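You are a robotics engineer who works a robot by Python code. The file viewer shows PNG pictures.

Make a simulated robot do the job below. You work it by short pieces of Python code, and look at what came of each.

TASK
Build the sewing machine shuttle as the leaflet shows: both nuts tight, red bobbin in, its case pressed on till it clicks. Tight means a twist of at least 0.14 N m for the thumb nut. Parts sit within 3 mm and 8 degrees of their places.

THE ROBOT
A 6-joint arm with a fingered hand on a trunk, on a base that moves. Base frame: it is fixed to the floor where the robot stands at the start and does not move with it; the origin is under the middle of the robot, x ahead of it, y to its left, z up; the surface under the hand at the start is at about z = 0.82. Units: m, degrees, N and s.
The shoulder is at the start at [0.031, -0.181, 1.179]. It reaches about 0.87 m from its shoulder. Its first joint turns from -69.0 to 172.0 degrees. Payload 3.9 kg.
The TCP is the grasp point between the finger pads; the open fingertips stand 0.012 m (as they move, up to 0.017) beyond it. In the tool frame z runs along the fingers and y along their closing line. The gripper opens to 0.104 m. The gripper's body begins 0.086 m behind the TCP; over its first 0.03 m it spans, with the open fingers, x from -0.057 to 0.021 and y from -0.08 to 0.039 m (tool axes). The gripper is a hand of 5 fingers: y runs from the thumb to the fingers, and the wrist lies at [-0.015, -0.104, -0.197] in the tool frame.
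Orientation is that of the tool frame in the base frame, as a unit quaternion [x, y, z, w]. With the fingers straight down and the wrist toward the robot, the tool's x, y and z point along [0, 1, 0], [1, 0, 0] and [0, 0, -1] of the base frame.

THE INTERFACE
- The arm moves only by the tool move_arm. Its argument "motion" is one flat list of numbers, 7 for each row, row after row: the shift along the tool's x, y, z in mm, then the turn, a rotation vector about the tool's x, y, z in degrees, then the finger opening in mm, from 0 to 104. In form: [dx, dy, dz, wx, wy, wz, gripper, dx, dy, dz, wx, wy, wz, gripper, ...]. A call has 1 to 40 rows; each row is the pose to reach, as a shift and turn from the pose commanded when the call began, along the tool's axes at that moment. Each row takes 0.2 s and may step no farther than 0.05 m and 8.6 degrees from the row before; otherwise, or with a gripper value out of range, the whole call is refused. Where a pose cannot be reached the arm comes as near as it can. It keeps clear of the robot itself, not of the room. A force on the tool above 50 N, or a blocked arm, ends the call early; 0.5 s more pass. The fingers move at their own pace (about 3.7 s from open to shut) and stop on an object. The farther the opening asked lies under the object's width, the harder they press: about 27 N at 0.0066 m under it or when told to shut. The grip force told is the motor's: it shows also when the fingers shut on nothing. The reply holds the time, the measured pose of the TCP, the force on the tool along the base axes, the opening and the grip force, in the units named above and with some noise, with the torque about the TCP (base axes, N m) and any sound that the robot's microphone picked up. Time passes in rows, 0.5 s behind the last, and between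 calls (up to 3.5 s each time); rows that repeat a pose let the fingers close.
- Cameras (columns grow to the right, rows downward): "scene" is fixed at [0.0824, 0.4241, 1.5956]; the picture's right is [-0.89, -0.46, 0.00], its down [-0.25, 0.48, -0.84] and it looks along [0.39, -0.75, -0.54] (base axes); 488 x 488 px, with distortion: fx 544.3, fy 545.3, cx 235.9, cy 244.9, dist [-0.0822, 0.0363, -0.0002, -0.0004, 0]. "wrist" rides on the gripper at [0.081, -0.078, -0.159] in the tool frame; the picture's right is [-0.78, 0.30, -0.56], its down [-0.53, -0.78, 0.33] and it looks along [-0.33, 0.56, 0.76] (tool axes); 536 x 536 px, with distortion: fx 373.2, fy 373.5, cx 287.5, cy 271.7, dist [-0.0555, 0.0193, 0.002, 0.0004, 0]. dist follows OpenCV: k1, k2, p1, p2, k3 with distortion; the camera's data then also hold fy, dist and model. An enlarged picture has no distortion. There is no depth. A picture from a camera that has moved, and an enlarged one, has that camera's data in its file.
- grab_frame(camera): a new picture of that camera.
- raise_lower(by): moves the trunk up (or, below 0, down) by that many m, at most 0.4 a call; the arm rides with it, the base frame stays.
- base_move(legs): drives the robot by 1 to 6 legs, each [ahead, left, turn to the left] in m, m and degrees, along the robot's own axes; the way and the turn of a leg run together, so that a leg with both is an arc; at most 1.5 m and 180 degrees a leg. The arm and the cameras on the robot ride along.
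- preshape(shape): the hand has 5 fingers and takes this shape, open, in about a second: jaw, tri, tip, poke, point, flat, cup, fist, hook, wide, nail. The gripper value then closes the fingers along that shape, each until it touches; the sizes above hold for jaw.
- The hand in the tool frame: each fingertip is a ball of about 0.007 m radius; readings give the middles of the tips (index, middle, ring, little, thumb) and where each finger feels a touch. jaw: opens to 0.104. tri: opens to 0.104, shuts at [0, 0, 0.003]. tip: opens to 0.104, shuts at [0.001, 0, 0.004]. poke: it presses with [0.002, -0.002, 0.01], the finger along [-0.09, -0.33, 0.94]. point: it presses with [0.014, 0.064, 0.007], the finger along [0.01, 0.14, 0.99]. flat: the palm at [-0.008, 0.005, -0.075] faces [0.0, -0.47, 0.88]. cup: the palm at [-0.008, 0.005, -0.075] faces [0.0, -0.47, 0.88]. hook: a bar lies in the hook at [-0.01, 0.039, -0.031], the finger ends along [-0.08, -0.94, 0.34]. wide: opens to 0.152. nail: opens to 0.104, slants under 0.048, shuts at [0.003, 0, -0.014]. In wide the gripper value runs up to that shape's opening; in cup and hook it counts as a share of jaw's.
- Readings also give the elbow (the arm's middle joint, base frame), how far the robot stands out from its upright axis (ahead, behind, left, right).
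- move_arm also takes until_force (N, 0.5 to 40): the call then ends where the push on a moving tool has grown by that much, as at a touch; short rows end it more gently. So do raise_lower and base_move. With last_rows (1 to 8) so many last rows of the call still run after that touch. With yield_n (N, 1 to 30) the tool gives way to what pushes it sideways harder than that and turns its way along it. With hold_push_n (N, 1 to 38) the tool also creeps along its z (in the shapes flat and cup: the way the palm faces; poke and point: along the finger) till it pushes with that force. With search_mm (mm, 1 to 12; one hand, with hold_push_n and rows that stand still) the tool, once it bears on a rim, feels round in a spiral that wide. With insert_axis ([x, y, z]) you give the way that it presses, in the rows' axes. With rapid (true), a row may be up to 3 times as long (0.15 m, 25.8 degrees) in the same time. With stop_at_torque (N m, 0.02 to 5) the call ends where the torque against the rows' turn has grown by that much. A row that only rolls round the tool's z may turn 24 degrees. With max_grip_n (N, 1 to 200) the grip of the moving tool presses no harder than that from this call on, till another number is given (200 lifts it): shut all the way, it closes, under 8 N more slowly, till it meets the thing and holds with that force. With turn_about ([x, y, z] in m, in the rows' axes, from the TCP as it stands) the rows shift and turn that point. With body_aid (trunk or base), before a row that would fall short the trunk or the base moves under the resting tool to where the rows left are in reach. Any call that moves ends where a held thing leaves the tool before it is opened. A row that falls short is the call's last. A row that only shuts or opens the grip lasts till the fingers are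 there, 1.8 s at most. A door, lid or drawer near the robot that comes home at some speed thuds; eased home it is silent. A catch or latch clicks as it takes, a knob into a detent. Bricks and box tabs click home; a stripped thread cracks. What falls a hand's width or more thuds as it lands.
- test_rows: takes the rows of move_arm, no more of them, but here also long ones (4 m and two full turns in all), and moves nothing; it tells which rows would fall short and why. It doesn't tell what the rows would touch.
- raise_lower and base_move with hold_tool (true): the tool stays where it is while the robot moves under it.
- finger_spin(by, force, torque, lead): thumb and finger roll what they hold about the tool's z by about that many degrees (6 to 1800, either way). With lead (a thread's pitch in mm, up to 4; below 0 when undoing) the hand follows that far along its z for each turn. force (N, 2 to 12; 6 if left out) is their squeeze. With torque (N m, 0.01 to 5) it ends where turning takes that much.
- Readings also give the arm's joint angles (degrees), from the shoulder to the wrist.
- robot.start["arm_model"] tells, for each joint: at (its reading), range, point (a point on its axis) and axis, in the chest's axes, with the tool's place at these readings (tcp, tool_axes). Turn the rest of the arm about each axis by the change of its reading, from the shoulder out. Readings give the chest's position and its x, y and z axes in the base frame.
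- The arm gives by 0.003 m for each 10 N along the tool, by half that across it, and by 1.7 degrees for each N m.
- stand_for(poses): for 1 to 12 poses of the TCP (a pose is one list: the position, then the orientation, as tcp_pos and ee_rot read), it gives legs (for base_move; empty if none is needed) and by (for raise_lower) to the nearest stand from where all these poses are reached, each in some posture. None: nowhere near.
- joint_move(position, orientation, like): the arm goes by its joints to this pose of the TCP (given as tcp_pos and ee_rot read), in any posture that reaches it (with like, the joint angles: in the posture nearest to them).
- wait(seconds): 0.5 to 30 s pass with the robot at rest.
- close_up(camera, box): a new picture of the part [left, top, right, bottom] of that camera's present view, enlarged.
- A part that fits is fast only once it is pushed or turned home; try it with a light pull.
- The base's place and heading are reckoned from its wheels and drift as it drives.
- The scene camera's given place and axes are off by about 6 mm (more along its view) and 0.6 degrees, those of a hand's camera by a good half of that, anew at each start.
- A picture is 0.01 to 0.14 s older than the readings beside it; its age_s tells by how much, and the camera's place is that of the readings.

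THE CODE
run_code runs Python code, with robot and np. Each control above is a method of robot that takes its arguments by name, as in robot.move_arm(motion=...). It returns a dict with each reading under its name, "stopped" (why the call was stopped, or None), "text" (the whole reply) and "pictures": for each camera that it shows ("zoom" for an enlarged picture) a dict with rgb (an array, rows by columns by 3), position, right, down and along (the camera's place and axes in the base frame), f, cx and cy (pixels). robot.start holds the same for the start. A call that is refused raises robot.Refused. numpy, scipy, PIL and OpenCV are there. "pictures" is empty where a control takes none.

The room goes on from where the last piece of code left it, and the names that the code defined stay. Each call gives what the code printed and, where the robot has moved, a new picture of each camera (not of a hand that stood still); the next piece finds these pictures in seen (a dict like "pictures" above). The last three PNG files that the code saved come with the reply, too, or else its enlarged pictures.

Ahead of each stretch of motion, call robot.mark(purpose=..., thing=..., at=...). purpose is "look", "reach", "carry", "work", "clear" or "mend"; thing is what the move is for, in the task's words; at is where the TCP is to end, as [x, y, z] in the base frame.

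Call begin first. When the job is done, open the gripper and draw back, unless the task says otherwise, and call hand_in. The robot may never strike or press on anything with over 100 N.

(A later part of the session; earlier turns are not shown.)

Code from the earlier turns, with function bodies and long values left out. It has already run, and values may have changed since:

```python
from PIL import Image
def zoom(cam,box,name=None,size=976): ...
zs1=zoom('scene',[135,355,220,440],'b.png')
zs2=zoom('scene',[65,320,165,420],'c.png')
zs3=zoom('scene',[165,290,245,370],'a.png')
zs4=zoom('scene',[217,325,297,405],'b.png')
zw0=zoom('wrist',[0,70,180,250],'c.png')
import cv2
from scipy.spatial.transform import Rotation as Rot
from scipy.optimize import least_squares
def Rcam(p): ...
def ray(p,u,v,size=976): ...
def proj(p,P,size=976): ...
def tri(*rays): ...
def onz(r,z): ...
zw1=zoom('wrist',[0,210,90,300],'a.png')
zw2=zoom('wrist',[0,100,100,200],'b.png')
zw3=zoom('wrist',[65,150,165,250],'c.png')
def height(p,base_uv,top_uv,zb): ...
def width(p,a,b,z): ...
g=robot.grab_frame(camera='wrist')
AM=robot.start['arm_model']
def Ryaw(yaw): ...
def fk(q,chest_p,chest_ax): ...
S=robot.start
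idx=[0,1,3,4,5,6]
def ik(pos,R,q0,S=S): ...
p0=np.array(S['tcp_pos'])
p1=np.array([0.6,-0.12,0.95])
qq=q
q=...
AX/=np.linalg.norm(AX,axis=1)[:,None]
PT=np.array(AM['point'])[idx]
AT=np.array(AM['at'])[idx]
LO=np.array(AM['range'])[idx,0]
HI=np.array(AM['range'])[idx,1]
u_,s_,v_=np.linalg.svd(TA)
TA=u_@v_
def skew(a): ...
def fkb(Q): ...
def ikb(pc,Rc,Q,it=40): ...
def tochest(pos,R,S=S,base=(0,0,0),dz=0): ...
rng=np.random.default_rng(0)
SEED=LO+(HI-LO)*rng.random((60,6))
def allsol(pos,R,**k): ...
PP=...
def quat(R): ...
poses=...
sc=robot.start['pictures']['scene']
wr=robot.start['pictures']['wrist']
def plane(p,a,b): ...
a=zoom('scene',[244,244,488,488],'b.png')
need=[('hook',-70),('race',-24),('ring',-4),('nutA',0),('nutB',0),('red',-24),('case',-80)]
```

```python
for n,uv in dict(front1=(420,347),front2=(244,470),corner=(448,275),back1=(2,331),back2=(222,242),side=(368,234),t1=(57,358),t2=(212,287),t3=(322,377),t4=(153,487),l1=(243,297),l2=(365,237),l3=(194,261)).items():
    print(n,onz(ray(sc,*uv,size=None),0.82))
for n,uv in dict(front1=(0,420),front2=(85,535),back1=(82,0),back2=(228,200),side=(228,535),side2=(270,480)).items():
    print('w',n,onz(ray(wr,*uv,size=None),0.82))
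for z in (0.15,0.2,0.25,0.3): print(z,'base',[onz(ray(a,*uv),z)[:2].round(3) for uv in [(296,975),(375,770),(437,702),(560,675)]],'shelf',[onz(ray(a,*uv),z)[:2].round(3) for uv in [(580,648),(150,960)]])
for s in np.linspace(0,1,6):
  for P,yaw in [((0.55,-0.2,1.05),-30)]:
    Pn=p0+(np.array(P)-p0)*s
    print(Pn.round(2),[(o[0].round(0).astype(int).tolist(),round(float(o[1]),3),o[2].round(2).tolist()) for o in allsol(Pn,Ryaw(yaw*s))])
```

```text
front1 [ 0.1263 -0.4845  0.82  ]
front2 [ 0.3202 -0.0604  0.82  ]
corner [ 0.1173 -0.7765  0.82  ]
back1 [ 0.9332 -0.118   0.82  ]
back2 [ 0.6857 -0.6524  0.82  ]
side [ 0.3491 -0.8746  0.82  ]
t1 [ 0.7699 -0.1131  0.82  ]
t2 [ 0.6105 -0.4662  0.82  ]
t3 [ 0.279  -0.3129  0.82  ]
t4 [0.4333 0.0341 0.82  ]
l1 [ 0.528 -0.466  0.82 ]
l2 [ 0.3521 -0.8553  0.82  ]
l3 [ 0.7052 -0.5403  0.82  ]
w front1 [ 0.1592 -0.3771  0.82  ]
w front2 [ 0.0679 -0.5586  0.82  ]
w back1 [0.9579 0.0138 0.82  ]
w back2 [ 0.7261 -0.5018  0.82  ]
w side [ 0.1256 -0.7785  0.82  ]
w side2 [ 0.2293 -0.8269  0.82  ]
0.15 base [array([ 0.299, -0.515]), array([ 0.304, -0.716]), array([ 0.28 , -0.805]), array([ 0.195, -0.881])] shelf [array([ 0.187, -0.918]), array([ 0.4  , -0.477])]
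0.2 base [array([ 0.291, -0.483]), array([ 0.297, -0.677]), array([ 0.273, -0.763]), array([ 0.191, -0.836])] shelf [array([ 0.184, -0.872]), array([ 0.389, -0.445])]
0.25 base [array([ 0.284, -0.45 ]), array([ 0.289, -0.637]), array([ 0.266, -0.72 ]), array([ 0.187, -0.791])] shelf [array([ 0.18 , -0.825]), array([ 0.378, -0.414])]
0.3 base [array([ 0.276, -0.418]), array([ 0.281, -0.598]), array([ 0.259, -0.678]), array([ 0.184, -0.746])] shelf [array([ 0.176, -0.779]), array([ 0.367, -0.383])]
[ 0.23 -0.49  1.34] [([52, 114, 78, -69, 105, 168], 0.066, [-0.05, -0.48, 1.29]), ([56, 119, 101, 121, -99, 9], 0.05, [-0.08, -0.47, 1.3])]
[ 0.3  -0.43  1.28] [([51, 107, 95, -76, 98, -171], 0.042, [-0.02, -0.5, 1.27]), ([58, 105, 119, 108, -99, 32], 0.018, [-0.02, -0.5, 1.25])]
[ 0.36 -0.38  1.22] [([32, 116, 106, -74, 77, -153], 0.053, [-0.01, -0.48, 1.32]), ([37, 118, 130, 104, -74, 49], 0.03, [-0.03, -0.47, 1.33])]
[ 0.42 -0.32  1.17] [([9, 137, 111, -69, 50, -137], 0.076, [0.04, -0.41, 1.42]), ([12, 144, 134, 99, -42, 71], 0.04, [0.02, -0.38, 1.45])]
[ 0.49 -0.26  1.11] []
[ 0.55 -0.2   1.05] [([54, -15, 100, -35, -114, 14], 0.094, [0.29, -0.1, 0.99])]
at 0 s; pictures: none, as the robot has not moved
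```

```python
need=[('hook',-70,0),('hook',-70,.08),('race',-24,0),('race',-24,.07),('race',-50,0.01),('race',30,0.01),('ring',-4,0),('ring',-4,.08),('ring',-24,.08),('nutA',0,0),('case',-80,0)]
for base in [(0.03,0.08,0),(0.04,0.10,0),(0.05,0.12,0),(0.06,0.15,0),(0.06,0.15,-6),(0.03,0.08,6)]:
  for dz in (0.10,0.13):
    out=[]
    for n,yaw,h in need:
        pc,Rc,C,cp=tochest(np.array(PP[n])+[0,0,h],Ryaw(yaw),base=base,dz=dz)
        Q,e,sv,P=ikb(pc,Rc,np.array([[20,5,90,-10,-80,20.]]),100)
        out.append(f"{n}{yaw}:q2 {Q[0,1]:.0f} q4 {Q[0,2]:.0f} s{sv[0]*1000:.0f}"+('' if e[0]<.5 else ' FAIL'))
    print(base,dz,'|'.join(out))
base=(0.04,0.11,0);dz=0.12
pc,Rc,C,cp=tochest([0.52,-0.17,1.0],Ryaw(-25),base=base,dz=dz)
Q,e,sv,P=ikb(pc,Rc,np.array([[20,5,90,-10,-80,20.]]),100);print(Q,e)
Qs=AT+(Q[0]-AT)*np.linspace(0,1,9)[:,None]
p,R,A,P=fkb(Qs);nn=np.array([0.909,-0.416,0])
for i in range(9): print((C@p[i]+cp).round(2),round((C@p[i]+cp)@nn,2),(C@P[i,5]+cp).round(2),(C@P[i,2]+cp).round(2))
```

```text
(0.03, 0.08, 0) 0.1 hook-70:q2 -15 q4 63 s93|hook-70:q2 -16 q4 73 s104|race-24:q2 -14 q4 111 s88|race-24:q2 -16 q4 118 s80|race-50:q2 -20 q4 104 s94|race30:q2 9 q4 117 s76|ring-4:q2 40 q4 121 s59|ring-4:q2 76 q4 131 s10 FAIL|ring-24:q2 40 q4 133 s34|nutA0:q2 -3 q4 46 s70|case-80:q2 13 q4 66 s94
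(0.03, 0.08, 0) 0.13 hook-70:q2 -14 q4 58 s87|hook-70:q2 -16 q4 70 s101|race-24:q2 -13 q4 107 s91|race-24:q2 -15 q4 115 s84|race-50:q2 -18 q4 100 s95|race30:q2 8 q4 113 s82|ring-4:q2 34 q4 117 s73|ring-4:q2 54 q4 129 s30|ring-24:q2 34 q4 129 s47|nutA0:q2 -3 q4 38 s54|case-80:q2 12 q4 61 s89
(0.04, 0.1, 0) 0.1 hook-70:q2 -13 q4 67 s98|hook-70:q2 -14 q4 77 s109|race-24:q2 -10 q4 113 s87|race-24:q2 -11 q4 121 s77|race-50:q2 -16 q4 106 s93|race30:q2 15 q4 118 s73|ring-4:q2 48 q4 121 s50|ring-4:q2 61 q4 132 s9 FAIL|ring-24:q2 62 q4 133 s10|nutA0:q2 -1 q4 51 s78|case-80:q2 15 q4 68 s94
(0.04, 0.1, 0) 0.13 hook-70:q2 -12 q4 63 s93|hook-70:q2 -14 q4 74 s106|race-24:q2 -9 q4 109 s90|race-24:q2 -11 q4 118 s81|race-50:q2 -15 q4 103 s94|race30:q2 14 q4 114 s79|ring-4:q2 41 q4 116 s68|ring-4:q2 73 q4 127 s13 FAIL|ring-24:q2 46 q4 129 s35|nutA0:q2 -1 q4 44 s65|case-80:q2 15 q4 63 s90
(0.05, 0.12, 0) 0.1 hook-70:q2 -11 q4 71 s103|hook-70:q2 -12 q4 80 s113|race-24:q2 -5 q4 116 s85|race-24:q2 -6 q4 123 s73|race-50:q2 -13 q4 109 s91|race30:q2 21 q4 120 s69|ring-4:q2 58 q4 119 s35|ring-4:q2 84 q4 129 s15 FAIL|ring-24:q2 63 q4 133 s17 FAIL|nutA0:q2 1 q4 55 s85|case-80:q2 18 q4 69 s94
(0.05, 0.12, 0) 0.13 hook-70:q2 -10 q4 67 s97|hook-70:q2 -12 q4 78 s109|race-24:q2 -5 q4 112 s89|race-24:q2 -6 q4 120 s78|race-50:q2 -12 q4 105 s94|race30:q2 19 q4 116 s76|ring-4:q2 47 q4 115 s60|ring-4:q2 80 q4 124 s13 FAIL|ring-24:q2 68 q4 128 s5|nutA0:q2 1 q4 48 s74|case-80:q2 17 q4 64 s90
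(0.06, 0.15, 0) 0.1 hook-70:q2 -7 q4 75 s106|hook-70:q2 -8 q4 84 s115|race-24:q2 3 q4 118 s81|race-24:q2 3 q4 126 s66|race-50:q2 -6 q4 112 s90|race30:q2 31 q4 120 s65|ring-4:q2 84 q4 110 s2 FAIL|ring-4:q2 86 q4 126 s17 FAIL|ring-24:q2 77 q4 129 s3 FAIL|nutA0:q2 5 q4 58 s89|case-80:q2 22 q4 69 s91
(0.06, 0.15, 0) 0.13 hook-70:q2 -7 q4 70 s101|hook-70:q2 -8 q4 81 s112|race-24:q2 2 q4 114 s87|race-24:q2 3 q4 123 s72|race-50:q2 -6 q4 108 s93|race30:q2 28 q4 116 s73|ring-4:q2 57 q4 112 s43|ring-4:q2 86 q4 120 s14 FAIL|ring-24:q2 81 q4 125 s13 FAIL|nutA0:q2 4 q4 52 s79|case-80:q2 21 q4 64 s88
(0.06, 0.15, -6) 0.1 hook-70:q2 -13 q4 69 s99|hook-70:q2 -15 q4 78 s110|race-24:q2 -6 q4 114 s87|race-24:q2 -8 q4 121 s75|race-50:q2 -14 q4 107 s92|race30:q2 18 q4 116 s75|ring-4:q2 50 q4 116 s56|ring-4:q2 97 q4 125 s10 FAIL|ring-24:q2 66 q4 129 s11|nutA0:q2 -2 q4 49 s73|case-80:q2 14 q4 62 s88
(0.06, 0.15, -6) 0.13 hook-70:q2 -13 q4 64 s94|hook-70:q2 -14 q4 75 s106|race-24:q2 -6 q4 110 s90|race-24:q2 -7 q4 118 s80|race-50:q2 -13 q4 104 s94|race30:q2 16 q4 112 s81|ring-4:q2 43 q4 112 s73|ring-4:q2 76 q4 122 s4|ring-24:q2 50 q4 125 s37|nutA0:q2 -2 q4 41 s59|case-80:q2 14 q4 56 s82
(0.03, 0.08, 6) 0.1 hook-70:q2 -9 q4 70 s102|hook-70:q2 -10 q4 79 s112|race-24:q2 -6 q4 115 s85|race-24:q2 -7 q4 123 s74|race-50:q2 -12 q4 108 s93|race30:q2 21 q4 121 s68|ring-4:q2 59 q4 122 s27|ring-4:q2 81 q4 133 s14 FAIL|ring-24:q2 60 q4 136 s26 FAIL|nutA0:q2 3 q4 56 s87|case-80:q2 21 q4 73 s94
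(0.03, 0.08, 6) 0.13 hook-70:q2 -8 q4 65 s96|hook-70:q2 -9 q4 76 s109|race-24:q2 -5 q4 111 s89|race-24:q2 -6 q4 120 s79|race-50:q2 -11 q4 104 s95|race30:q2 19 q4 117 s75|ring-4:q2 47 q4 117 s54|ring-4:q2 90 q4 127 s9 FAIL|ring-24:q2 76 q4 131 s2 FAIL|nutA0:q2 3 q4 49 s76|case-80:q2 20 q4 68 s92
[[  21.2071    2.2697  118.5092  -12.7968 -100.803    18.6919]] [0.]
[ 0.28 -0.38  1.47] 0.41 [ 0.2  -0.39  1.62] [-0.04 -0.35  1.43]
[ 0.35 -0.41  1.4 ] 0.49 [ 0.28 -0.41  1.56] [ 0.02 -0.39  1.39]
[ 0.42 -0.42  1.33] 0.55 [ 0.35 -0.42  1.49] [ 0.09 -0.4   1.33]
[ 0.47 -0.4   1.26] 0.6 [ 0.41 -0.4   1.42] [ 0.14 -0.39  1.26]
[ 0.52 -0.37  1.19] 0.63 [ 0.45 -0.36  1.35] [ 0.18 -0.36  1.19]
[ 0.55 -0.33  1.13] 0.63 [ 0.47 -0.32  1.28] [ 0.21 -0.31  1.12]
[ 0.55 -0.28  1.08] 0.62 [ 0.48 -0.27  1.23] [ 0.22 -0.25  1.06]
[ 0.55 -0.22  1.03] 0.59 [ 0.47 -0.21  1.18] [ 0.21 -0.17  1.01]
[ 0.52 -0.17  1.  ] 0.54 [ 0.45 -0.15  1.15] [ 0.19 -0.08  0.99]
at 0 s; pictures: none, as the robot has not moved
```

```python
robot.mark(purpose='reach',thing='shuttle hook',at=[0.60,-0.12,0.845])
L=robot.raise_lower(by=0.13)
print(L['text'])
need=[('hook',-70,0),('hook',-70,.07),('race',-24,0),('race',-24,.05),('race',-50,0.01),('ring',-4,0),('ring',-4,.06),('ring',-24,.06),('ring',-24,.1),('nutA',0,0),('case',-80,0)]
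for base in [(0.025,0.06,0),(0.035,0.08,0),(0.045,0.10,0),(0.055,0.12,0),(0.065,0.14,0)]:
    out=[]
    for n,yaw,h in need:
        pc,Rc,C,cp=tochest(np.array(PP[n])+[0,0,h],Ryaw(yaw),S=L,base=base)
        Q,e,sv,P=ikb(pc,Rc,np.array([[20,5,90,-10,-80,20.]]),100)
        out.append(f"{n}{yaw}:q2 {Q[0,1]:.0f} q4 {Q[0,2]:.0f} s{sv[0]*1000:.0f}"+('' if e[0]<.5 else ' FAIL'))
    print(base,'|'.join(out))
```

```text
t: 2.1
tcp_pos: [0.2352, -0.493, 1.4705]
ee_rot: [0.708, 0.706, 0.002, -0.002]
wrist_force: [-0.1, -0.4, -0.1]
torque: [-0.03, 0.02, -0.01]
grip_width: 0.1037
gripper_force: 0.0
shape: jaw
fingertips: [[0.0073, 0.0575, 0.0038], [-0.0111, 0.0589, 0.0039], [-0.0284, 0.0586, -0.0006], [-0.0425, 0.0559, -0.0193], [-0.0001, -0.0593, 0.0021]]
joint angles: [47.0, 121.7, 0.0, 100.6, 122.7, -94.0, 9.0]
elbow: [-0.0941, -0.4625, 1.4533]
trunk travel left (down, up): [-0.416, 0.041]
robot x, y, heading: [0.0024, 0.0007, -0.2]
stands out: [0.311, 0.284, 0.284, 0.556]
chest position: [-0.0289, -0.0062, 1.3123]
chest axes: [[1.0, 0.0001, -0.0048], [0.0, 1.0, 0.0045], [0.0048, -0.0045, 1.0]]
(0.025, 0.06, 0) hook-70:q2 -15 q4 47 s72|hook-70:q2 -17 q4 59 s88|race-24:q2 -16 q4 101 s92|race-24:q2 -18 q4 107 s90|race-50:q2 -20 q4 93 s97|ring-4:q2 25 q4 114 s81|ring-4:q2 33 q4 124 s59|ring-24:q2 20 q4 122 s68|ring-24:q2 23 q4 128 s55|nutA0:q2 -4 q4 6 s12 FAIL|case-80:q2 9 q4 54 s79
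(0.035, 0.08, 0) hook-70:q2 -13 q4 53 s80|hook-70:q2 -15 q4 64 s94|race-24:q2 -12 q4 104 s92|race-24:q2 -14 q4 110 s89|race-50:q2 -17 q4 96 s97|ring-4:q2 31 q4 114 s78|ring-4:q2 42 q4 124 s52|ring-24:q2 28 q4 123 s62|ring-24:q2 33 q4 129 s46|nutA0:q2 -3 q4 23 s25|case-80:q2 11 q4 56 s81
(0.045, 0.1, 0) hook-70:q2 -12 q4 57 s86|hook-70:q2 -13 q4 68 s99|race-24:q2 -9 q4 106 s92|race-24:q2 -10 q4 113 s87|race-50:q2 -15 q4 99 s96|ring-4:q2 37 q4 114 s74|ring-4:q2 52 q4 123 s41|ring-24:q2 36 q4 123 s54|ring-24:q2 45 q4 129 s35|nutA0:q2 -1 q4 33 s44|case-80:q2 14 q4 57 s83
(0.055, 0.12, 0) hook-70:q2 -10 q4 61 s92|hook-70:q2 -11 q4 72 s104|race-24:q2 -5 q4 109 s91|race-24:q2 -5 q4 115 s85|race-50:q2 -11 q4 102 s96|ring-4:q2 44 q4 113 s69|ring-4:q2 65 q4 121 s20|ring-24:q2 46 q4 123 s44|ring-24:q2 67 q4 129 s8|nutA0:q2 1 q4 39 s56|case-80:q2 16 q4 59 s84
(0.065, 0.14, 0) hook-70:q2 -8 q4 65 s96|hook-70:q2 -9 q4 75 s107|race-24:q2 -0 q4 111 s90|race-24:q2 -0 q4 117 s82|race-50:q2 -8 q4 105 s95|ring-4:q2 50 q4 112 s59|ring-4:q2 71 q4 119 s1 FAIL|ring-24:q2 58 q4 123 s27|ring-24:q2 86 q4 127 s10 FAIL|nutA0:q2 3 q4 44 s64|case-80:q2 19 q4 59 s84
at 2 s; pictures: scene, wrist
```

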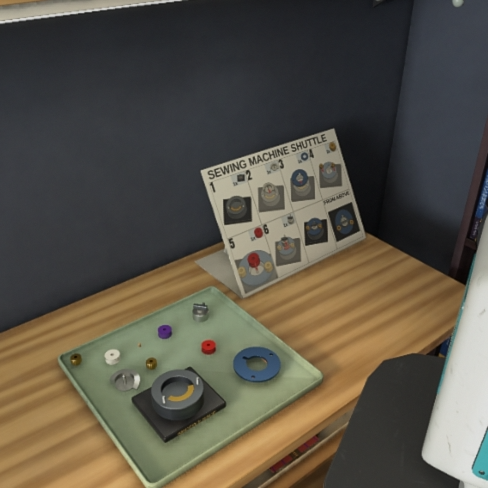

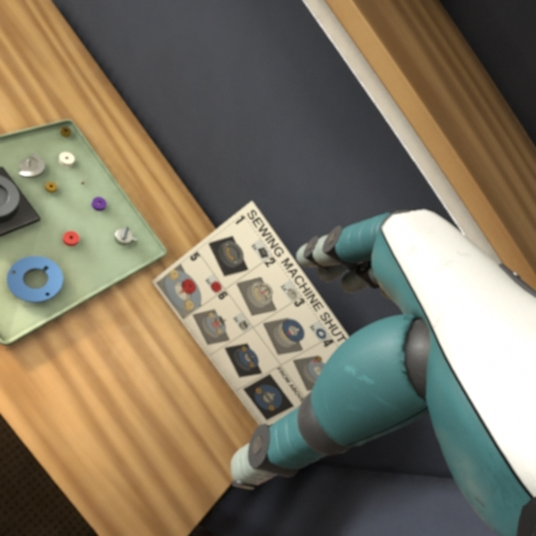

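```python
w1=seen['wrist']
def line2(pl1,pl2):
    d=np.cross(pl1[1],pl2[1]);d/=np.linalg.norm(d)
    X=np.linalg.solve(np.array([pl1[1],pl2[1],d]),[pl1[1]@pl1[0],pl2[1]@pl2[0],d@np.array([.5,-.5,1.4])])
    return X,d,X@nn
print('strip',line2(plane(w1,(302,0),(455,222)),plane(sc,(2,24),(205,1))))
print('strip',line2(plane(w1,(302,0),(455,222)),plane(wr,(508,0),(535,43))))
print('shelf low edge',line2(plane(w1,(326,0),(495,252)),plane(sc,(0,6),(62,0))))
```

```text
strip (array([ 0.497 , -0.4999,  1.4634]), array([-0.3811, -0.9244, -0.0163]), np.float64(0.6597758020404438))
strip (array([ 0.513 , -0.5062,  1.4552]), array([-0.389 , -0.9212, -0.0123]), np.float64(0.6768624840370877))
shelf low edge (array([ 0.4917, -0.4985,  1.4831]), array([-0.3807, -0.9244, -0.0211]), np.float64(0.6543724719067164))
at 2 s; pictures: none, as the robot has not moved
```

```python
L=robot.base_move(legs=[[0.043,0.10,0.0]])
print(L['text'])
if L['stopped'] is None:
    tgt=np.array([0.53,-0.13,0.97]);Rt=Ryaw(-5)
    pc,Rc,C,cp=tochest(tgt,Rt,S=L)
    Q,e,sv,P=ikb(pc,Rc,np.array([[20,5,90,-10,-80,20.]]),100);print(Q,e,sv)
    q0=np.array(L['joint angles'])[idx]
    p,R,A,P=fkb(q0+(Q[0]-q0)*np.linspace(0,1,9)[:,None])
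    for i in range(9): print((C@p[i]+cp).round(2),round((C@p[i]+cp)@nn,2))
    like=np.zeros(7);like[idx]=Q[0]
    L=robot.joint_move(position=tgt.tolist(),orientation=quat(Rt),like=like.tolist())
    print(L['text'])
    L=robot.preshape(shape='tip')
    print(L['text'])
```

```text
t: 3.9
tcp_pos: [0.2794, -0.3869, 1.4723]
ee_rot: [0.707, 0.707, 0.0, 0.0]
wrist_force: [0.2, -0.5, 0.0]
torque: [0.04, 0.0, -0.02]
grip_width: 0.1037
gripper_force: 0.0
shape: jaw
fingertips: [[0.0073, 0.0575, 0.0038], [-0.0111, 0.0589, 0.0039], [-0.0284, 0.0586, -0.0006], [-0.0425, 0.0559, -0.0193], [-0.0001, -0.0593, 0.0021]]
joint angles: [46.8, 122.0, 0.0, 100.4, 122.9, -94.0, 8.7]
elbow: [-0.0521, -0.3608, 1.455]
trunk travel left (down, up): [-0.415, 0.042]
robot x, y, heading: [0.0452, 0.1032, 0.1]
stands out: [0.311, 0.319, 0.284, 0.553]
chest position: [0.014, 0.0999, 1.3135]
chest axes: [[1.0, 0.0024, -0.0052], [-0.0024, 1.0, 0.002], [0.0052, -0.002, 1.0]]
[[ 15.2294  -0.4542 112.8848  -3.4043 -90.8845   3.9403]] [0.] [0.0826]
[ 0.28 -0.38  1.48] 0.41
[ 0.35 -0.41  1.41] 0.49
[ 0.42 -0.42  1.34] 0.55
[ 0.48 -0.4   1.26] 0.6
[ 0.52 -0.37  1.18] 0.62
[ 0.55 -0.32  1.11] 0.63
[ 0.56 -0.26  1.05] 0.61
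[ 0.55 -0.19  1.  ] 0.58
[ 0.53 -0.13  0.97] 0.54
t: 9.6
tcp_pos: [0.5307, -0.1293, 0.9695]
ee_rot: [0.737, 0.676, 0.002, -0.001]
wrist_force: [-0.2, 0.2, -0.8]
torque: [-0.03, 0.01, 0.01]
grip_width: 0.1037
gripper_force: 0.1
shape: jaw
fingertips: [[0.0073, 0.0575, 0.0038], [-0.0111, 0.0589, 0.0039], [-0.0284, 0.0586, -0.0006], [-0.0425, 0.0559, -0.0193], [-0.0001, -0.0593, 0.0021]]
joint angles: [15.5, -1.4, 0.0, 113.3, -4.3, -91.3, 3.7]
elbow: [0.1716, -0.0738, 1.0017]
trunk travel left (down, up): [-0.415, 0.042]
robot x, y, heading: [0.0451, 0.1028, 0.1]
stands out: [0.562, 0.319, 0.284, 0.298]
chest position: [0.0149, 0.0987, 1.3125]
chest axes: [[1.0, 0.0024, -0.0062], [-0.0023, 1.0, 0.002], [0.0062, -0.0019, 1.0]]
t: 10.5
tcp_pos: [0.5307, -0.1295, 0.9696]
ee_rot: [0.738, 0.675, 0.002, -0.001]
wrist_force: [-0.6, 0.9, 0.2]
torque: [0.03, -0.03, -0.01]
grip_width: 0.1035
gripper_force: 0.0
shape: tip
fingertips: [[0.0004, 0.0575, 0.0027], [-0.0094, -0.0045, -0.0463], [-0.0244, -0.0067, -0.054], [-0.0372, -0.0088, -0.0573], [-0.0001, -0.0593, 0.0021]]
joint angles: [15.5, -1.4, 0.0, 113.3, -4.4, -91.3, 3.7]
elbow: [0.1716, -0.0738, 1.0017]
trunk travel left (down, up): [-0.415, 0.042]
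robot x, y, heading: [0.0451, 0.1028, 0.1]
stands out: [0.554, 0.319, 0.284, 0.298]
chest position: [0.0149, 0.0986, 1.3125]
chest axes: [[1.0, 0.0023, -0.0062], [-0.0023, 1.0, 0.002], [0.0062, -0.002, 1.0]]
at 11 s; pictures: scene, wrist
```

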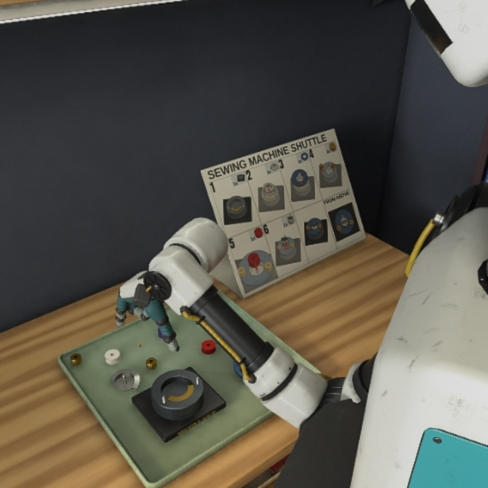

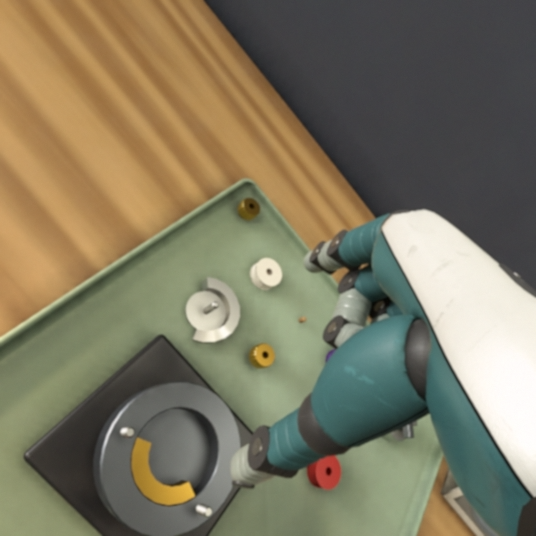

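```python
V={}   # name -> (picture, station)
ST={}  # station -> reading
def snap(name,cam,box,st,save=None):
    p=zoom(cam,box,save);p['cam']=cam;p['st']=st;V[name]=p;ST[st]=L;return p
def boxat(cam,P,half,ref=None):
    p=ref or seen.get(cam);n=p['rgb'].shape[0]
    u,v=proj(p,np.array(P),None)[0]
    u=min(max(u,half),n-half);v=min(max(v,half),n-half)
    return [round(u-half),round(v-half),round(u-half)+2*half,round(v-half)+2*half]
for n,p in dict(zs1=zs1,zs2=zs2,zs3=zs3,zs4=zs4).items(): p['cam']='scene';p['st']=0;V[n]=p
for n,p in dict(zw0=zw0,zw1=zw1,zw2=zw2,zw3=zw3).items(): p['cam']='wrist';p['st']=0;V[n]=p
snap('w1race','wrist',[88,370,254,536],1,'a.png')
snap('w1hook','wrist',[165,190,350,375],1,'b.png')
snap('w1red','wrist',[222,400,352,530],1)
snap('s1hand','scene',[100,270,200,370],1,'c.png')
print(V['w1race']['position'],V['w1hook']['position'],seen['wrist']['position'],seen['scene']['position'])
```

```text
[ 0.4583 -0.0434  1.1272] [ 0.4583 -0.0434  1.1272] [ 0.4583 -0.0434  1.1272] [0.0824 0.4241 1.5956]
at 11 s; pictures: a.png, b.png, c.png
```

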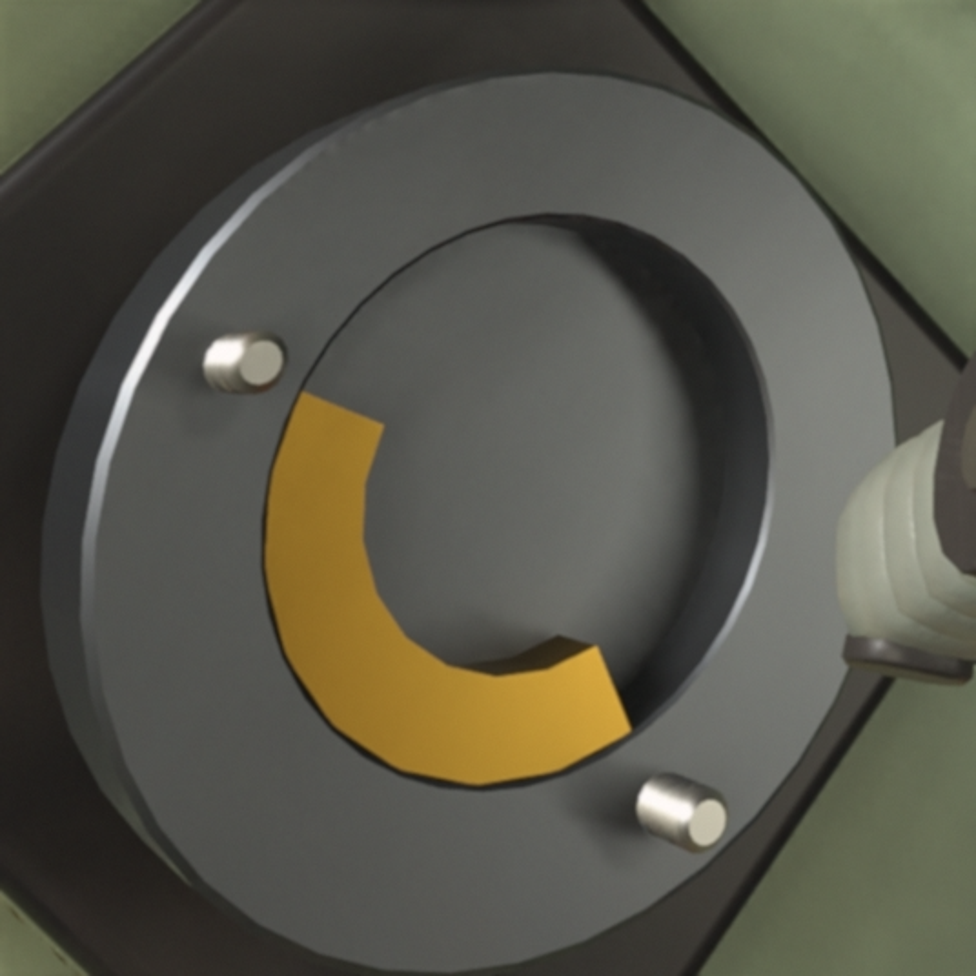

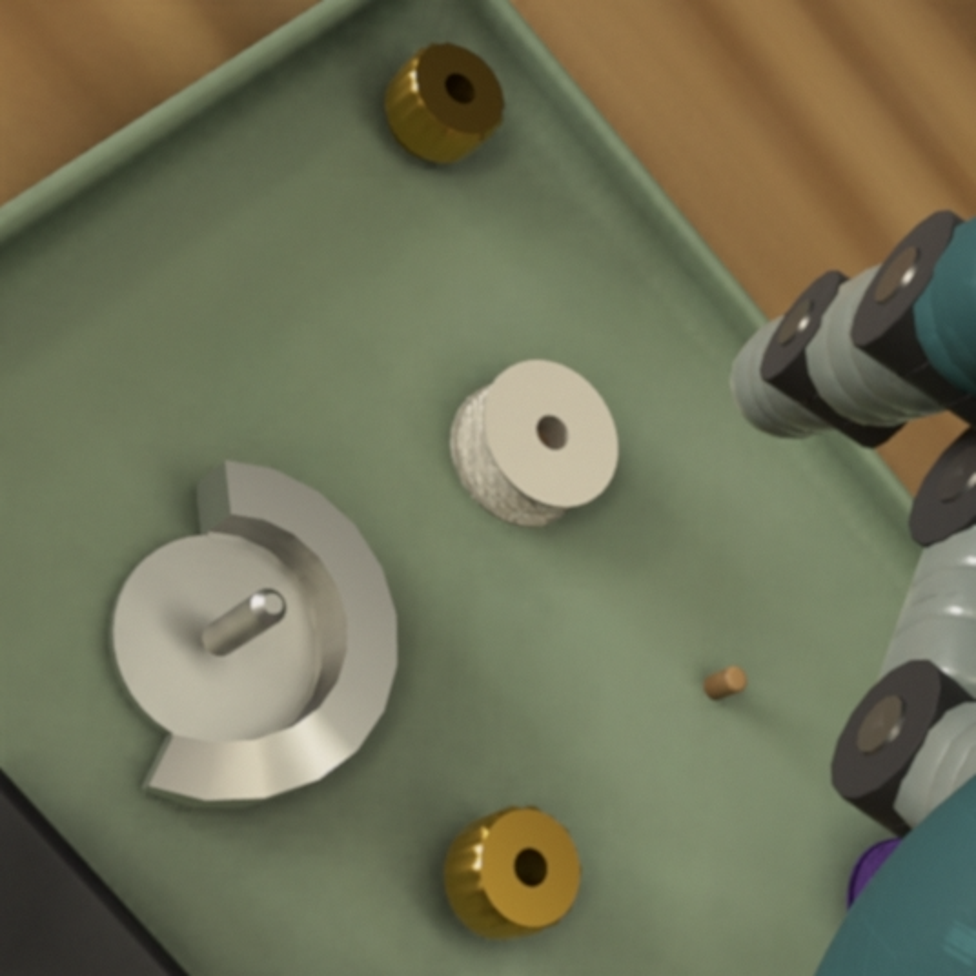

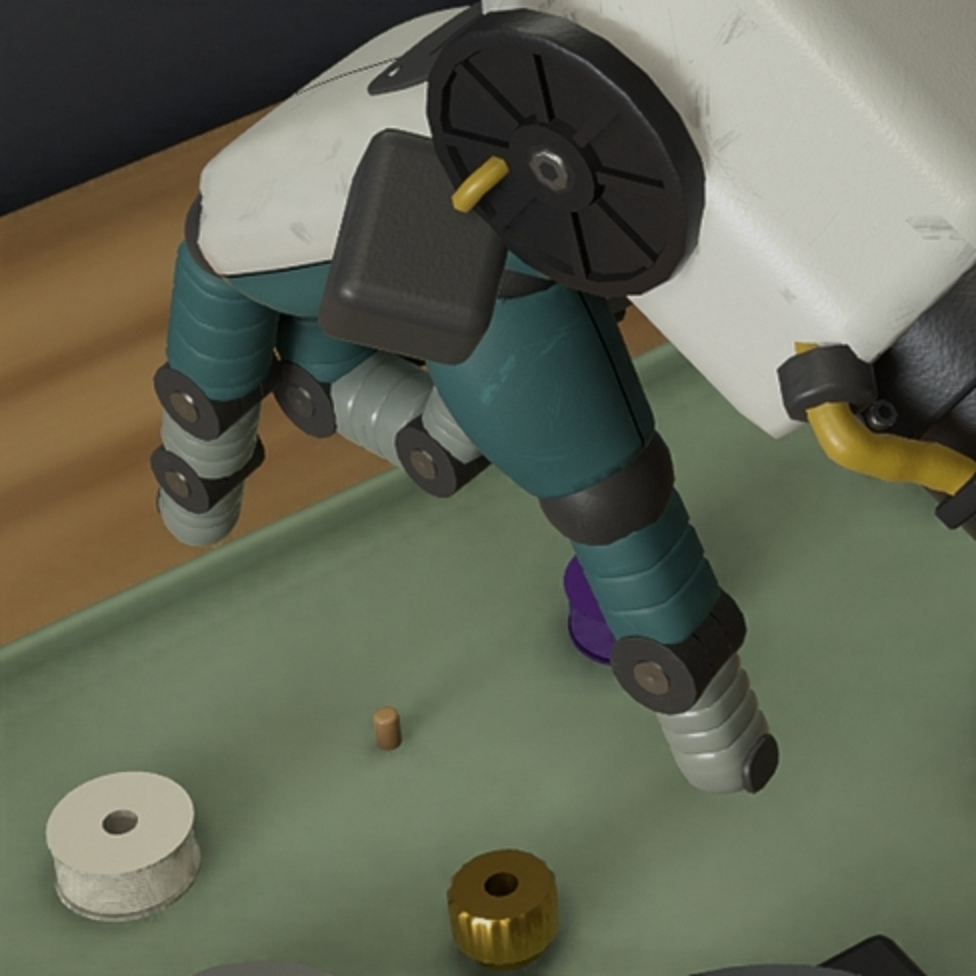

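```python
OBS=[]
def add(view,**k):
    for n,uv in k.items(): OBS.append((view,n,np.array(uv,float)))
add('zs2',nutA=(110,360),white=(465,333.5),nutB=(842,395.5),pin=(576,533),peg=(729,227))
add('zs1',st1=(334,474),st2=(717,261),d1o=(378,502),d1i=(414,461),d2i=(608,351),d2o=(670,338),nutB=(195,71))
add('zs3',red=(531,666))
add('w1hook',nutA=(460,88),white=(552,432),nutB=(531,867),pin=(273,603),peg=(734,679))
add('w1race',st1=(262,362),st2=(707,822),d1o=(303,391),d1i=(384,426),d2i=(597,646),d2o=(631,730))
CAL=dict(scene=np.zeros(6),wrist=np.zeros(6));DST={}
def cor(p,cal=None,dst=None):
    cal=cal or CAL;dst=DST if dst is None else dst
    cam=p.get('cam') or ('scene' if abs(p['position'][2]-1.5956)<1e-3 else 'wrist')
    c=cal[cam];R=Rcam(p);u,s,v=np.linalg.svd(R);R=u@v
    pos=p['position']+R@c[:3]/1000;R=R@Rot.from_rotvec(np.radians(c[3:])).as_matrix()
    if cam=='wrist' and p.get('st') in dst:
        d=dst[p['st']];pos=pos+d[:3]/1000;R=Rot.from_rotvec(np.radians(d[3:])).as_matrix()@R
    q=dict(p);q.update(position=pos,right=R[:,0],down=R[:,1],along=R[:,2]);return q
def Rof(L): return Rot.from_quat(L['ee_rot']).as_matrix()
def tips(L): return np.array(L['tcp_pos'])+np.array(L['fingertips'])@Rof(L).T
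def draw(p,name,circles=(),pts=(),balls=(),lines=(),size=976,gain=1.0):
    q=cor(p);im=np.array(Image.fromarray(p['rgb']).resize((size,size),Image.BICUBIC))
    im=np.clip(im*gain,0,255).astype(np.uint8)
    th=np.linspace(0,2*np.pi,60,endpoint=False)
    for c,r in circles:
        for u,v in proj(q,np.array(c)+r*np.c_[np.cos(th),np.sin(th),0*th],size): cv2.circle(im,(int(round(u*8)),int(round(v*8))),10,(0,255,255),-1,cv2.LINE_AA,3)
    for c in pts:
        u,v=proj(q,np.array(c),size)[0];cv2.drawMarker(im,(int(round(u)),int(round(v))),(255,0,255),cv2.MARKER_CROSS,14,1)
    for c,r in balls:
        d=np.array(c)-q['position'];d/=np.linalg.norm(d);a=np.cross(d,[0,0,1.]);a/=np.linalg.norm(a);b=np.cross(d,a)
        for u,v in proj(q,np.array(c)+r*(np.outer(np.cos(th[::2]),a)+np.outer(np.sin(th[::2]),b)),size): cv2.circle(im,(int(round(u*8)),int(round(v*8))),10,(255,0,0),-1,cv2.LINE_AA,3)
    for a,b in lines:
        uv=proj(q,np.array([a,b]),size).round().astype(int);cv2.line(im,tuple(map(int,uv[0])),tuple(map(int,uv[1])),(255,255,0),1,cv2.LINE_AA)
    Image.fromarray(im).save(name)
PTS={};TIPOBS=[]
def BA(verbose=True):
    global CAL,DST,PTS
    names=[n for n in sorted({o[1] for o in OBS}) if len({(V[o[0]]['cam'],V[o[0]]['st'] if V[o[0]]['cam']=='wrist' else 0) for o in OBS if o[1]==n})>1]
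    obs=[o for o in OBS if o[1] in names]
    sts=sorted({V[o[0]]['st'] for o in obs if V[o[0]]['cam']=='wrist'})
    X0=np.array([tri(*[ray(cor(V[o[0]]),*o[2]) for o in obs if o[1]==n])[0] for n in names])*1000
    def unpack(x): return dict(scene=x[:6],wrist=x[6:12]),{s:x[12+6*i:18+6*i] for i,s in enumerate(sts)},dict(zip(names,x[12+6*len(sts):].reshape(-1,3)/1000))
    def f(x):
        cal,dst,P=unpack(x);cv={v:cor(V[v],cal,dst) for v in {o[0] for o in obs}|{t[0] for t in TIPOBS}}
        r=[(proj(cv[o[0]],P[o[1]])[0]-o[2])/1.2 for o in obs]
        r+=[(proj(cv[v],X)[0]-uv)/s for v,X,uv,s in TIPOBS]
        r+=[cal['scene']/[6,6,10,.6,.6,.6],cal['wrist']/[3,3,4,.35,.35,.35]]
        r+=[dst[s]/([4,4,1,.2,.2,.4] if s==0 else [.15,.15,.15,.04,.04,.04]) for s in sts]
        return np.concatenate(r)
    x0=np.r_[CAL['scene'],CAL['wrist'],np.zeros(6*len(sts)),X0.ravel()]
    s=least_squares(f,x0,loss='soft_l1',f_scale=2.0)
    CAL,DST,PTS=unpack(s.x);sd=np.sqrt(np.diag(np.linalg.inv(s.jac.T@s.jac)))
    if verbose:
        print('scene',CAL['scene'].round(2),sd[:6].round(2));print('wrist',CAL['wrist'].round(2),sd[6:12].round(2))
        print({k:v.round(2).tolist() for k,v in DST.items()})
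        for i,n in enumerate(names): print(n,PTS[n],sd[12+6*len(sts)+3*i:][:3].round(1))
        r=s.fun[:2*len(obs)].reshape(-1,2)*1.2
        print('rms',r.std().round(2),[(o[0],o[1],e.round(1).tolist()) for o,e in zip(obs,r) if np.abs(e).max()>2.5])
BA()
T=tips(L)
snap('w1thumb','wrist',[215,410,315,510],1)
draw(V['w1hook'],'a.png',balls=[(T[0],.007)]);draw(V['w1red'],'b.png',balls=[(T[4],.008)]);draw(V['s1hand'],'c.png',balls=[(T[0],.007),(T[4],.008)])
zr=PTS['pin'][2]-0.012
c=[onz(ray(cor(V['w1hook']),*uv),zr) for uv in [(226,461),(231,514),(146,787),(172,735)]]
for x in c: d=x-PTS['pin'];print(np.hypot(*d[:2]),np.degrees(np.arctan2(d[1],d[0])))
```

```text
scene [ 9.57  1.87  3.1  -0.08  0.38  0.17] [ 5.11  4.92 10.    0.32  0.3   0.35]
wrist [-0.01 -2.05  0.26 -0.26 -0.01 -0.01] [2.88 3.1  3.98 0.31 0.32 0.31]
{1: [0.0, 0.0, 0.0, -0.0, 0.0, -0.0]}
d1i [ 0.4733 -0.1125  0.8636] [3.8 3.9 5.9]
d1o [ 0.4741 -0.1028  0.8636] [3.8 3.8 5.9]
d2i [ 0.4583 -0.1448  0.8641] [3.8 4.1 6. ]
d2o [ 0.4513 -0.1521  0.8635] [3.8 4.2 6. ]
nutA [ 0.7078 -0.1278  0.8371] [5.8 4.3 6.5]
nutB [ 0.5691 -0.1879  0.8369] [4.6 4.7 6.5]
peg [ 0.6226 -0.2224  0.8316] [5.4 5.6 7.2]
pin [ 0.588  -0.1263  0.8457] [4.6 4.1 6.3]
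st1 [ 0.4749 -0.0943  0.878 ] [3.8 3.7 5.8]
st2 [ 0.4454 -0.1577  0.8781] [3.8 4.2 5.8]
white [ 0.6502 -0.1692  0.8342] [5.3 4.6 6.6]
rms 0.46 []
0.028201138093848346 27.102571995765928
0.018780853701248008 27.502657635701866
0.032313974800694076 170.75125797598957
0.022959953006829698 169.10096171664432
at 11 s; pictures: a.png, b.png, c.png
```

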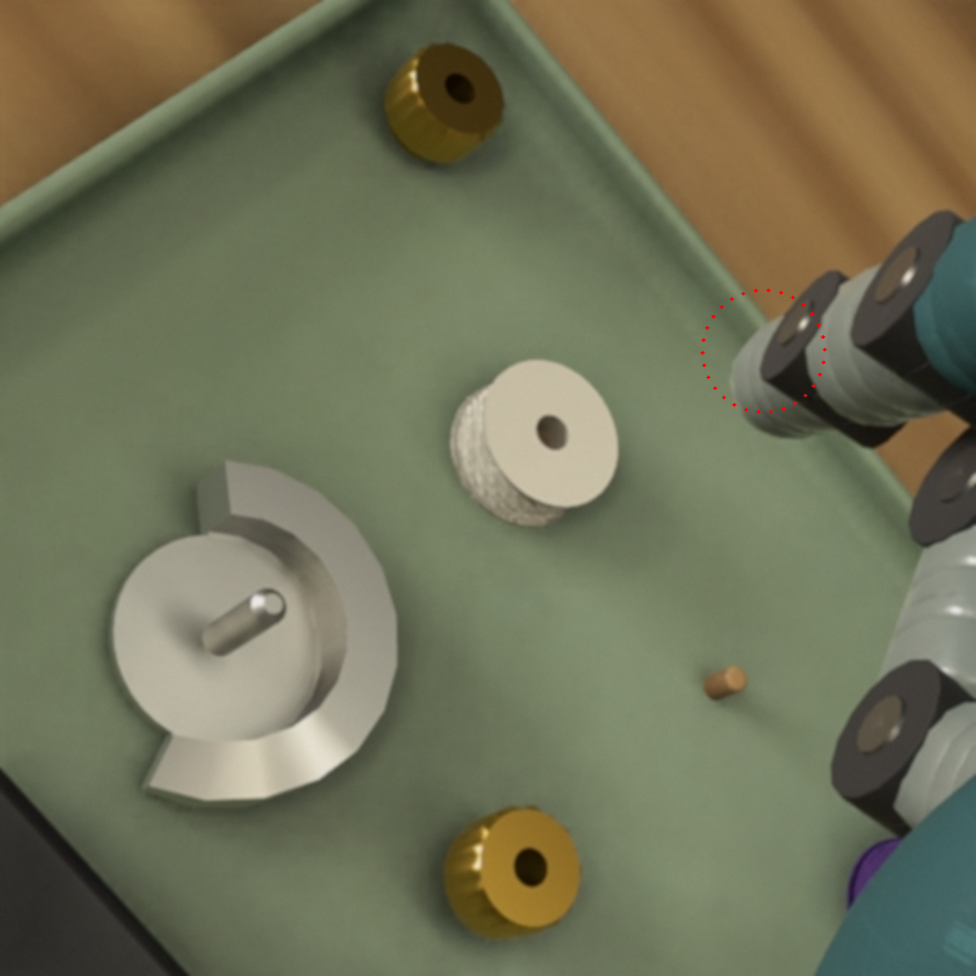

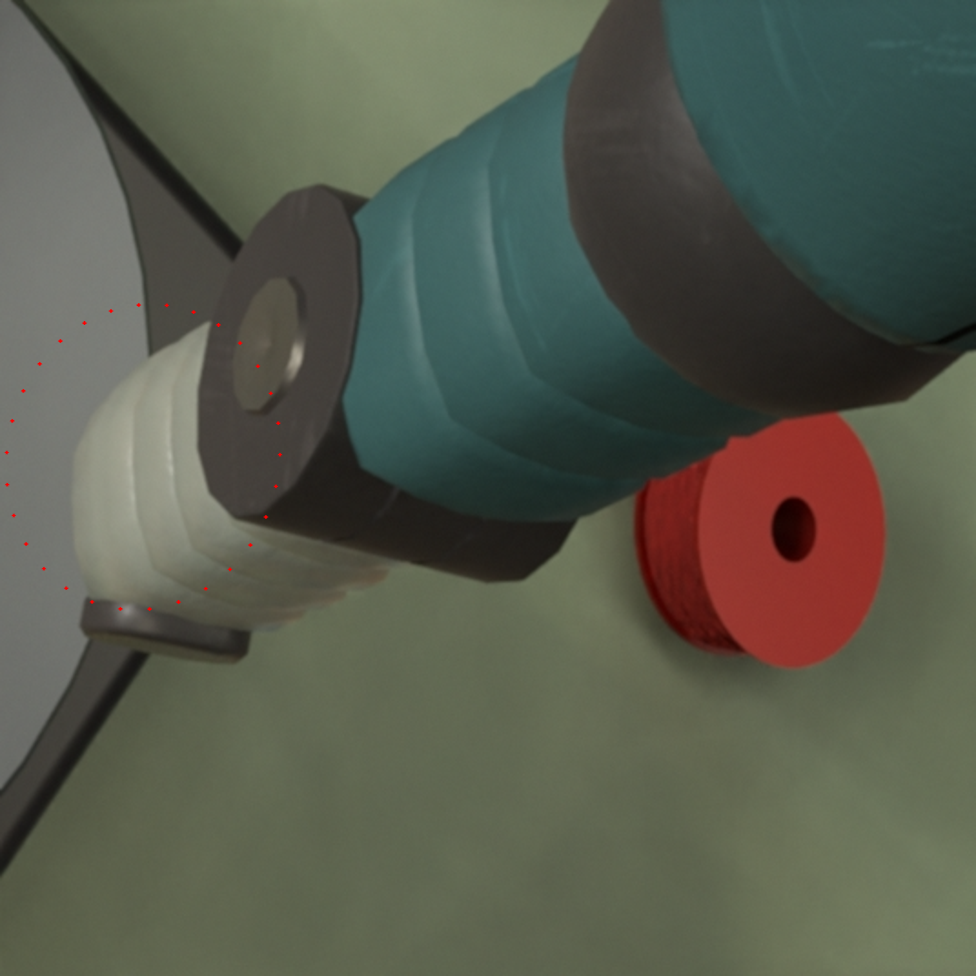

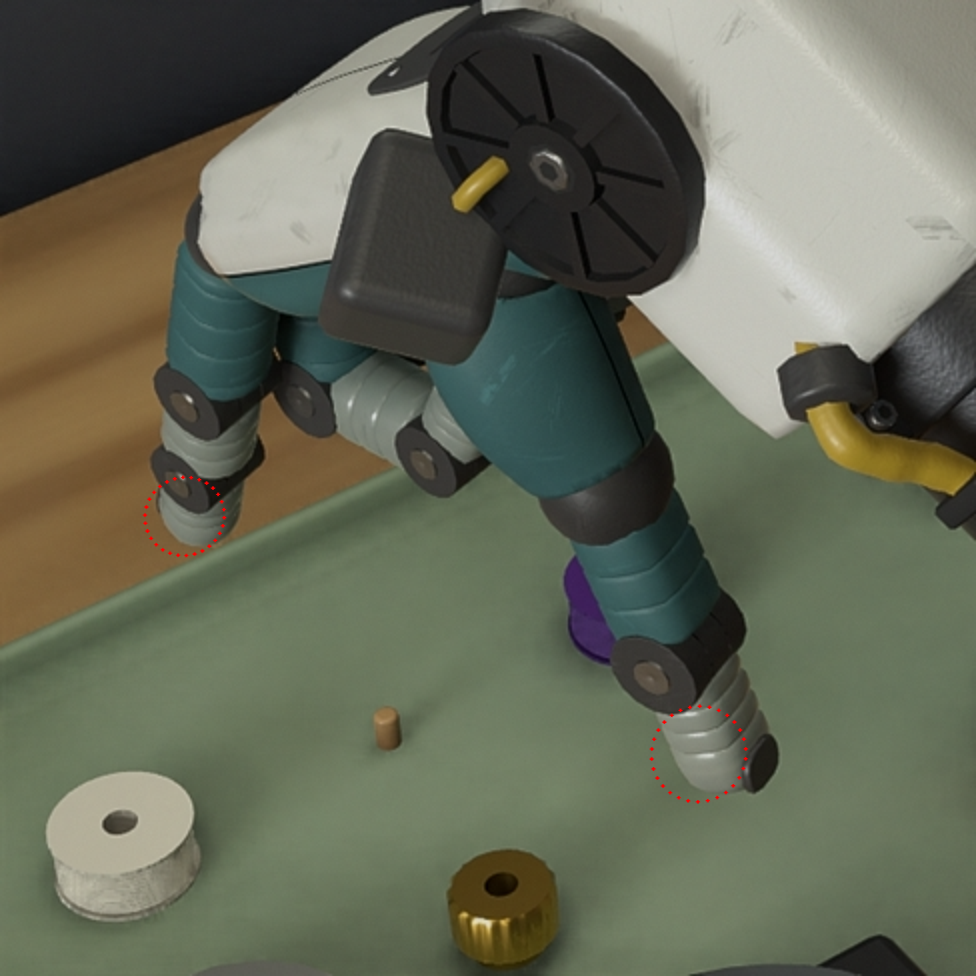

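```python
from scipy.spatial.transform import Slerp
from scipy.ndimage import gaussian_filter1d
CMD=dict(p=tgt.copy(),R=Rt.copy(),g=104.)
def brief(L):
    R=Rof(L);yaw=np.degrees(np.arctan2(R[1,1],R[0,1]))
    skip=('tcp_pos','ee_rot','shape','elbow','trunk','robot x','stands','chest axes','fingertips','chest position')
    print('tcp',L['tcp_pos'],'yaw %.1f'%yaw,'tilt',np.degrees(R[:2,2]).round(1),'| cmd',CMD['p'].round(4),'| tips',L['fingertips'][0],L['fingertips'][4])
    print('   ',' | '.join(l for l in L['text'].split('\n') if not l.startswith(skip)))
def plan(way,v=0.12,w=35,gv=28,nmin=2,blend=0.25):
    # way: list of (pos,R,grip[,v]); returns absolute poses for each row
    P=[CMD['p']];Rs=[CMD['R']];G=[CMD['g']];T=[0.]
    for k in way:
        p=P[-1] if k[0] is None else np.array(k[0],float);R=Rs[-1] if k[1] is None else (Ryaw(k[1]) if np.isscalar(k[1]) else k[1]);g=G[-1] if k[2] is None else k[2]
        vv=k[3] if len(k)>3 else v
        dt=max(np.linalg.norm(p-P[-1])/vv,np.degrees(Rot.from_matrix(Rs[-1].T@R).magnitude())/w,abs(g-G[-1])/gv,1e-3)
        P.append(p);Rs.append(R);G.append(g);T.append(T[-1]+dt)
    P=np.array(P);RV=np.array([Rot.from_matrix(Rs[0].T@R).as_rotvec() for R in Rs])
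    Y=np.c_[P,RV,G];tt=np.arange(-1,T[-1]+1,0.01)
    Z=np.stack([np.interp(tt,T,Y[:,j]) for j in range(7)],1)
    k=np.hanning(int(2*blend/0.01)+3);k/=k.sum();h=len(k)//2
    Z=np.stack([np.convolve(np.pad(Z[:,j],h,mode='edge'),k,'valid')[:len(tt)] for j in range(7)],1)
    n=max(nmin,int(np.ceil((T[-1]+1.4*blend)/0.2)))
    ts=np.linspace(-0.7*blend,T[-1]+0.7*blend,n+1)[1:]
    O=np.stack([np.interp(ts,tt,Z[:,j]) for j in range(7)],1);O[-1]=Y[-1]
    rows=np.c_[(O[:,:3]-P[0])@Rs[0]*1000,np.degrees(O[:,3:6]),O[:,6]]
    return rows,(P[-1],Rs[-1],G[-1])
def go(way,v=0.12,w=35,gv=28,hold=0,test=True,nmin=2,blend=0.25,**kw):
    global L
    rows,end=plan(way,v,w,gv,nmin,blend)
    if hold: rows=np.r_[rows,np.tile(rows[-1],(hold,1))]
    m=rows.round(3).ravel().tolist()
    if test:
        t=robot.test_rows(motion=m)
        if test=='only' or 'short' in t['text'] and 'no row' not in t['text'].lower():
            print('TEST',t['text']);return None
    L=robot.move_arm(motion=m,**kw)
    CMD.update(p=end[0].copy(),R=end[1].copy(),g=end[2])
    if L['stopped'] or any(k in kw for k in ('hold_push_n','yield_n')):
        print('STOPPED:',L['stopped']);CMD.update(p=np.array(L['tcp_pos']))
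    brief(L);return L
go([([0.588,-0.126,0.895],-80,34)],test='only')
```

```text
TEST would fall short: row 6, 7, 8, 9, 10, 11, 12, 13, 14, 15 (row 6: the arm would meet the robot's body; short by 0.004 m and 3.0 degrees; another posture of the arm reaches the last pose; with body_aid the robot looks for a place from which the rows are in reach)
fingertips at the last pose, as now bent (base frame): [[0.599, -0.183, 0.892], [0.578, -0.124, 0.941], [0.563, -0.123, 0.948], [0.55, -0.124, 0.952], [0.578, -0.068, 0.893]]
at 11 s; pictures: scene, wrist
```

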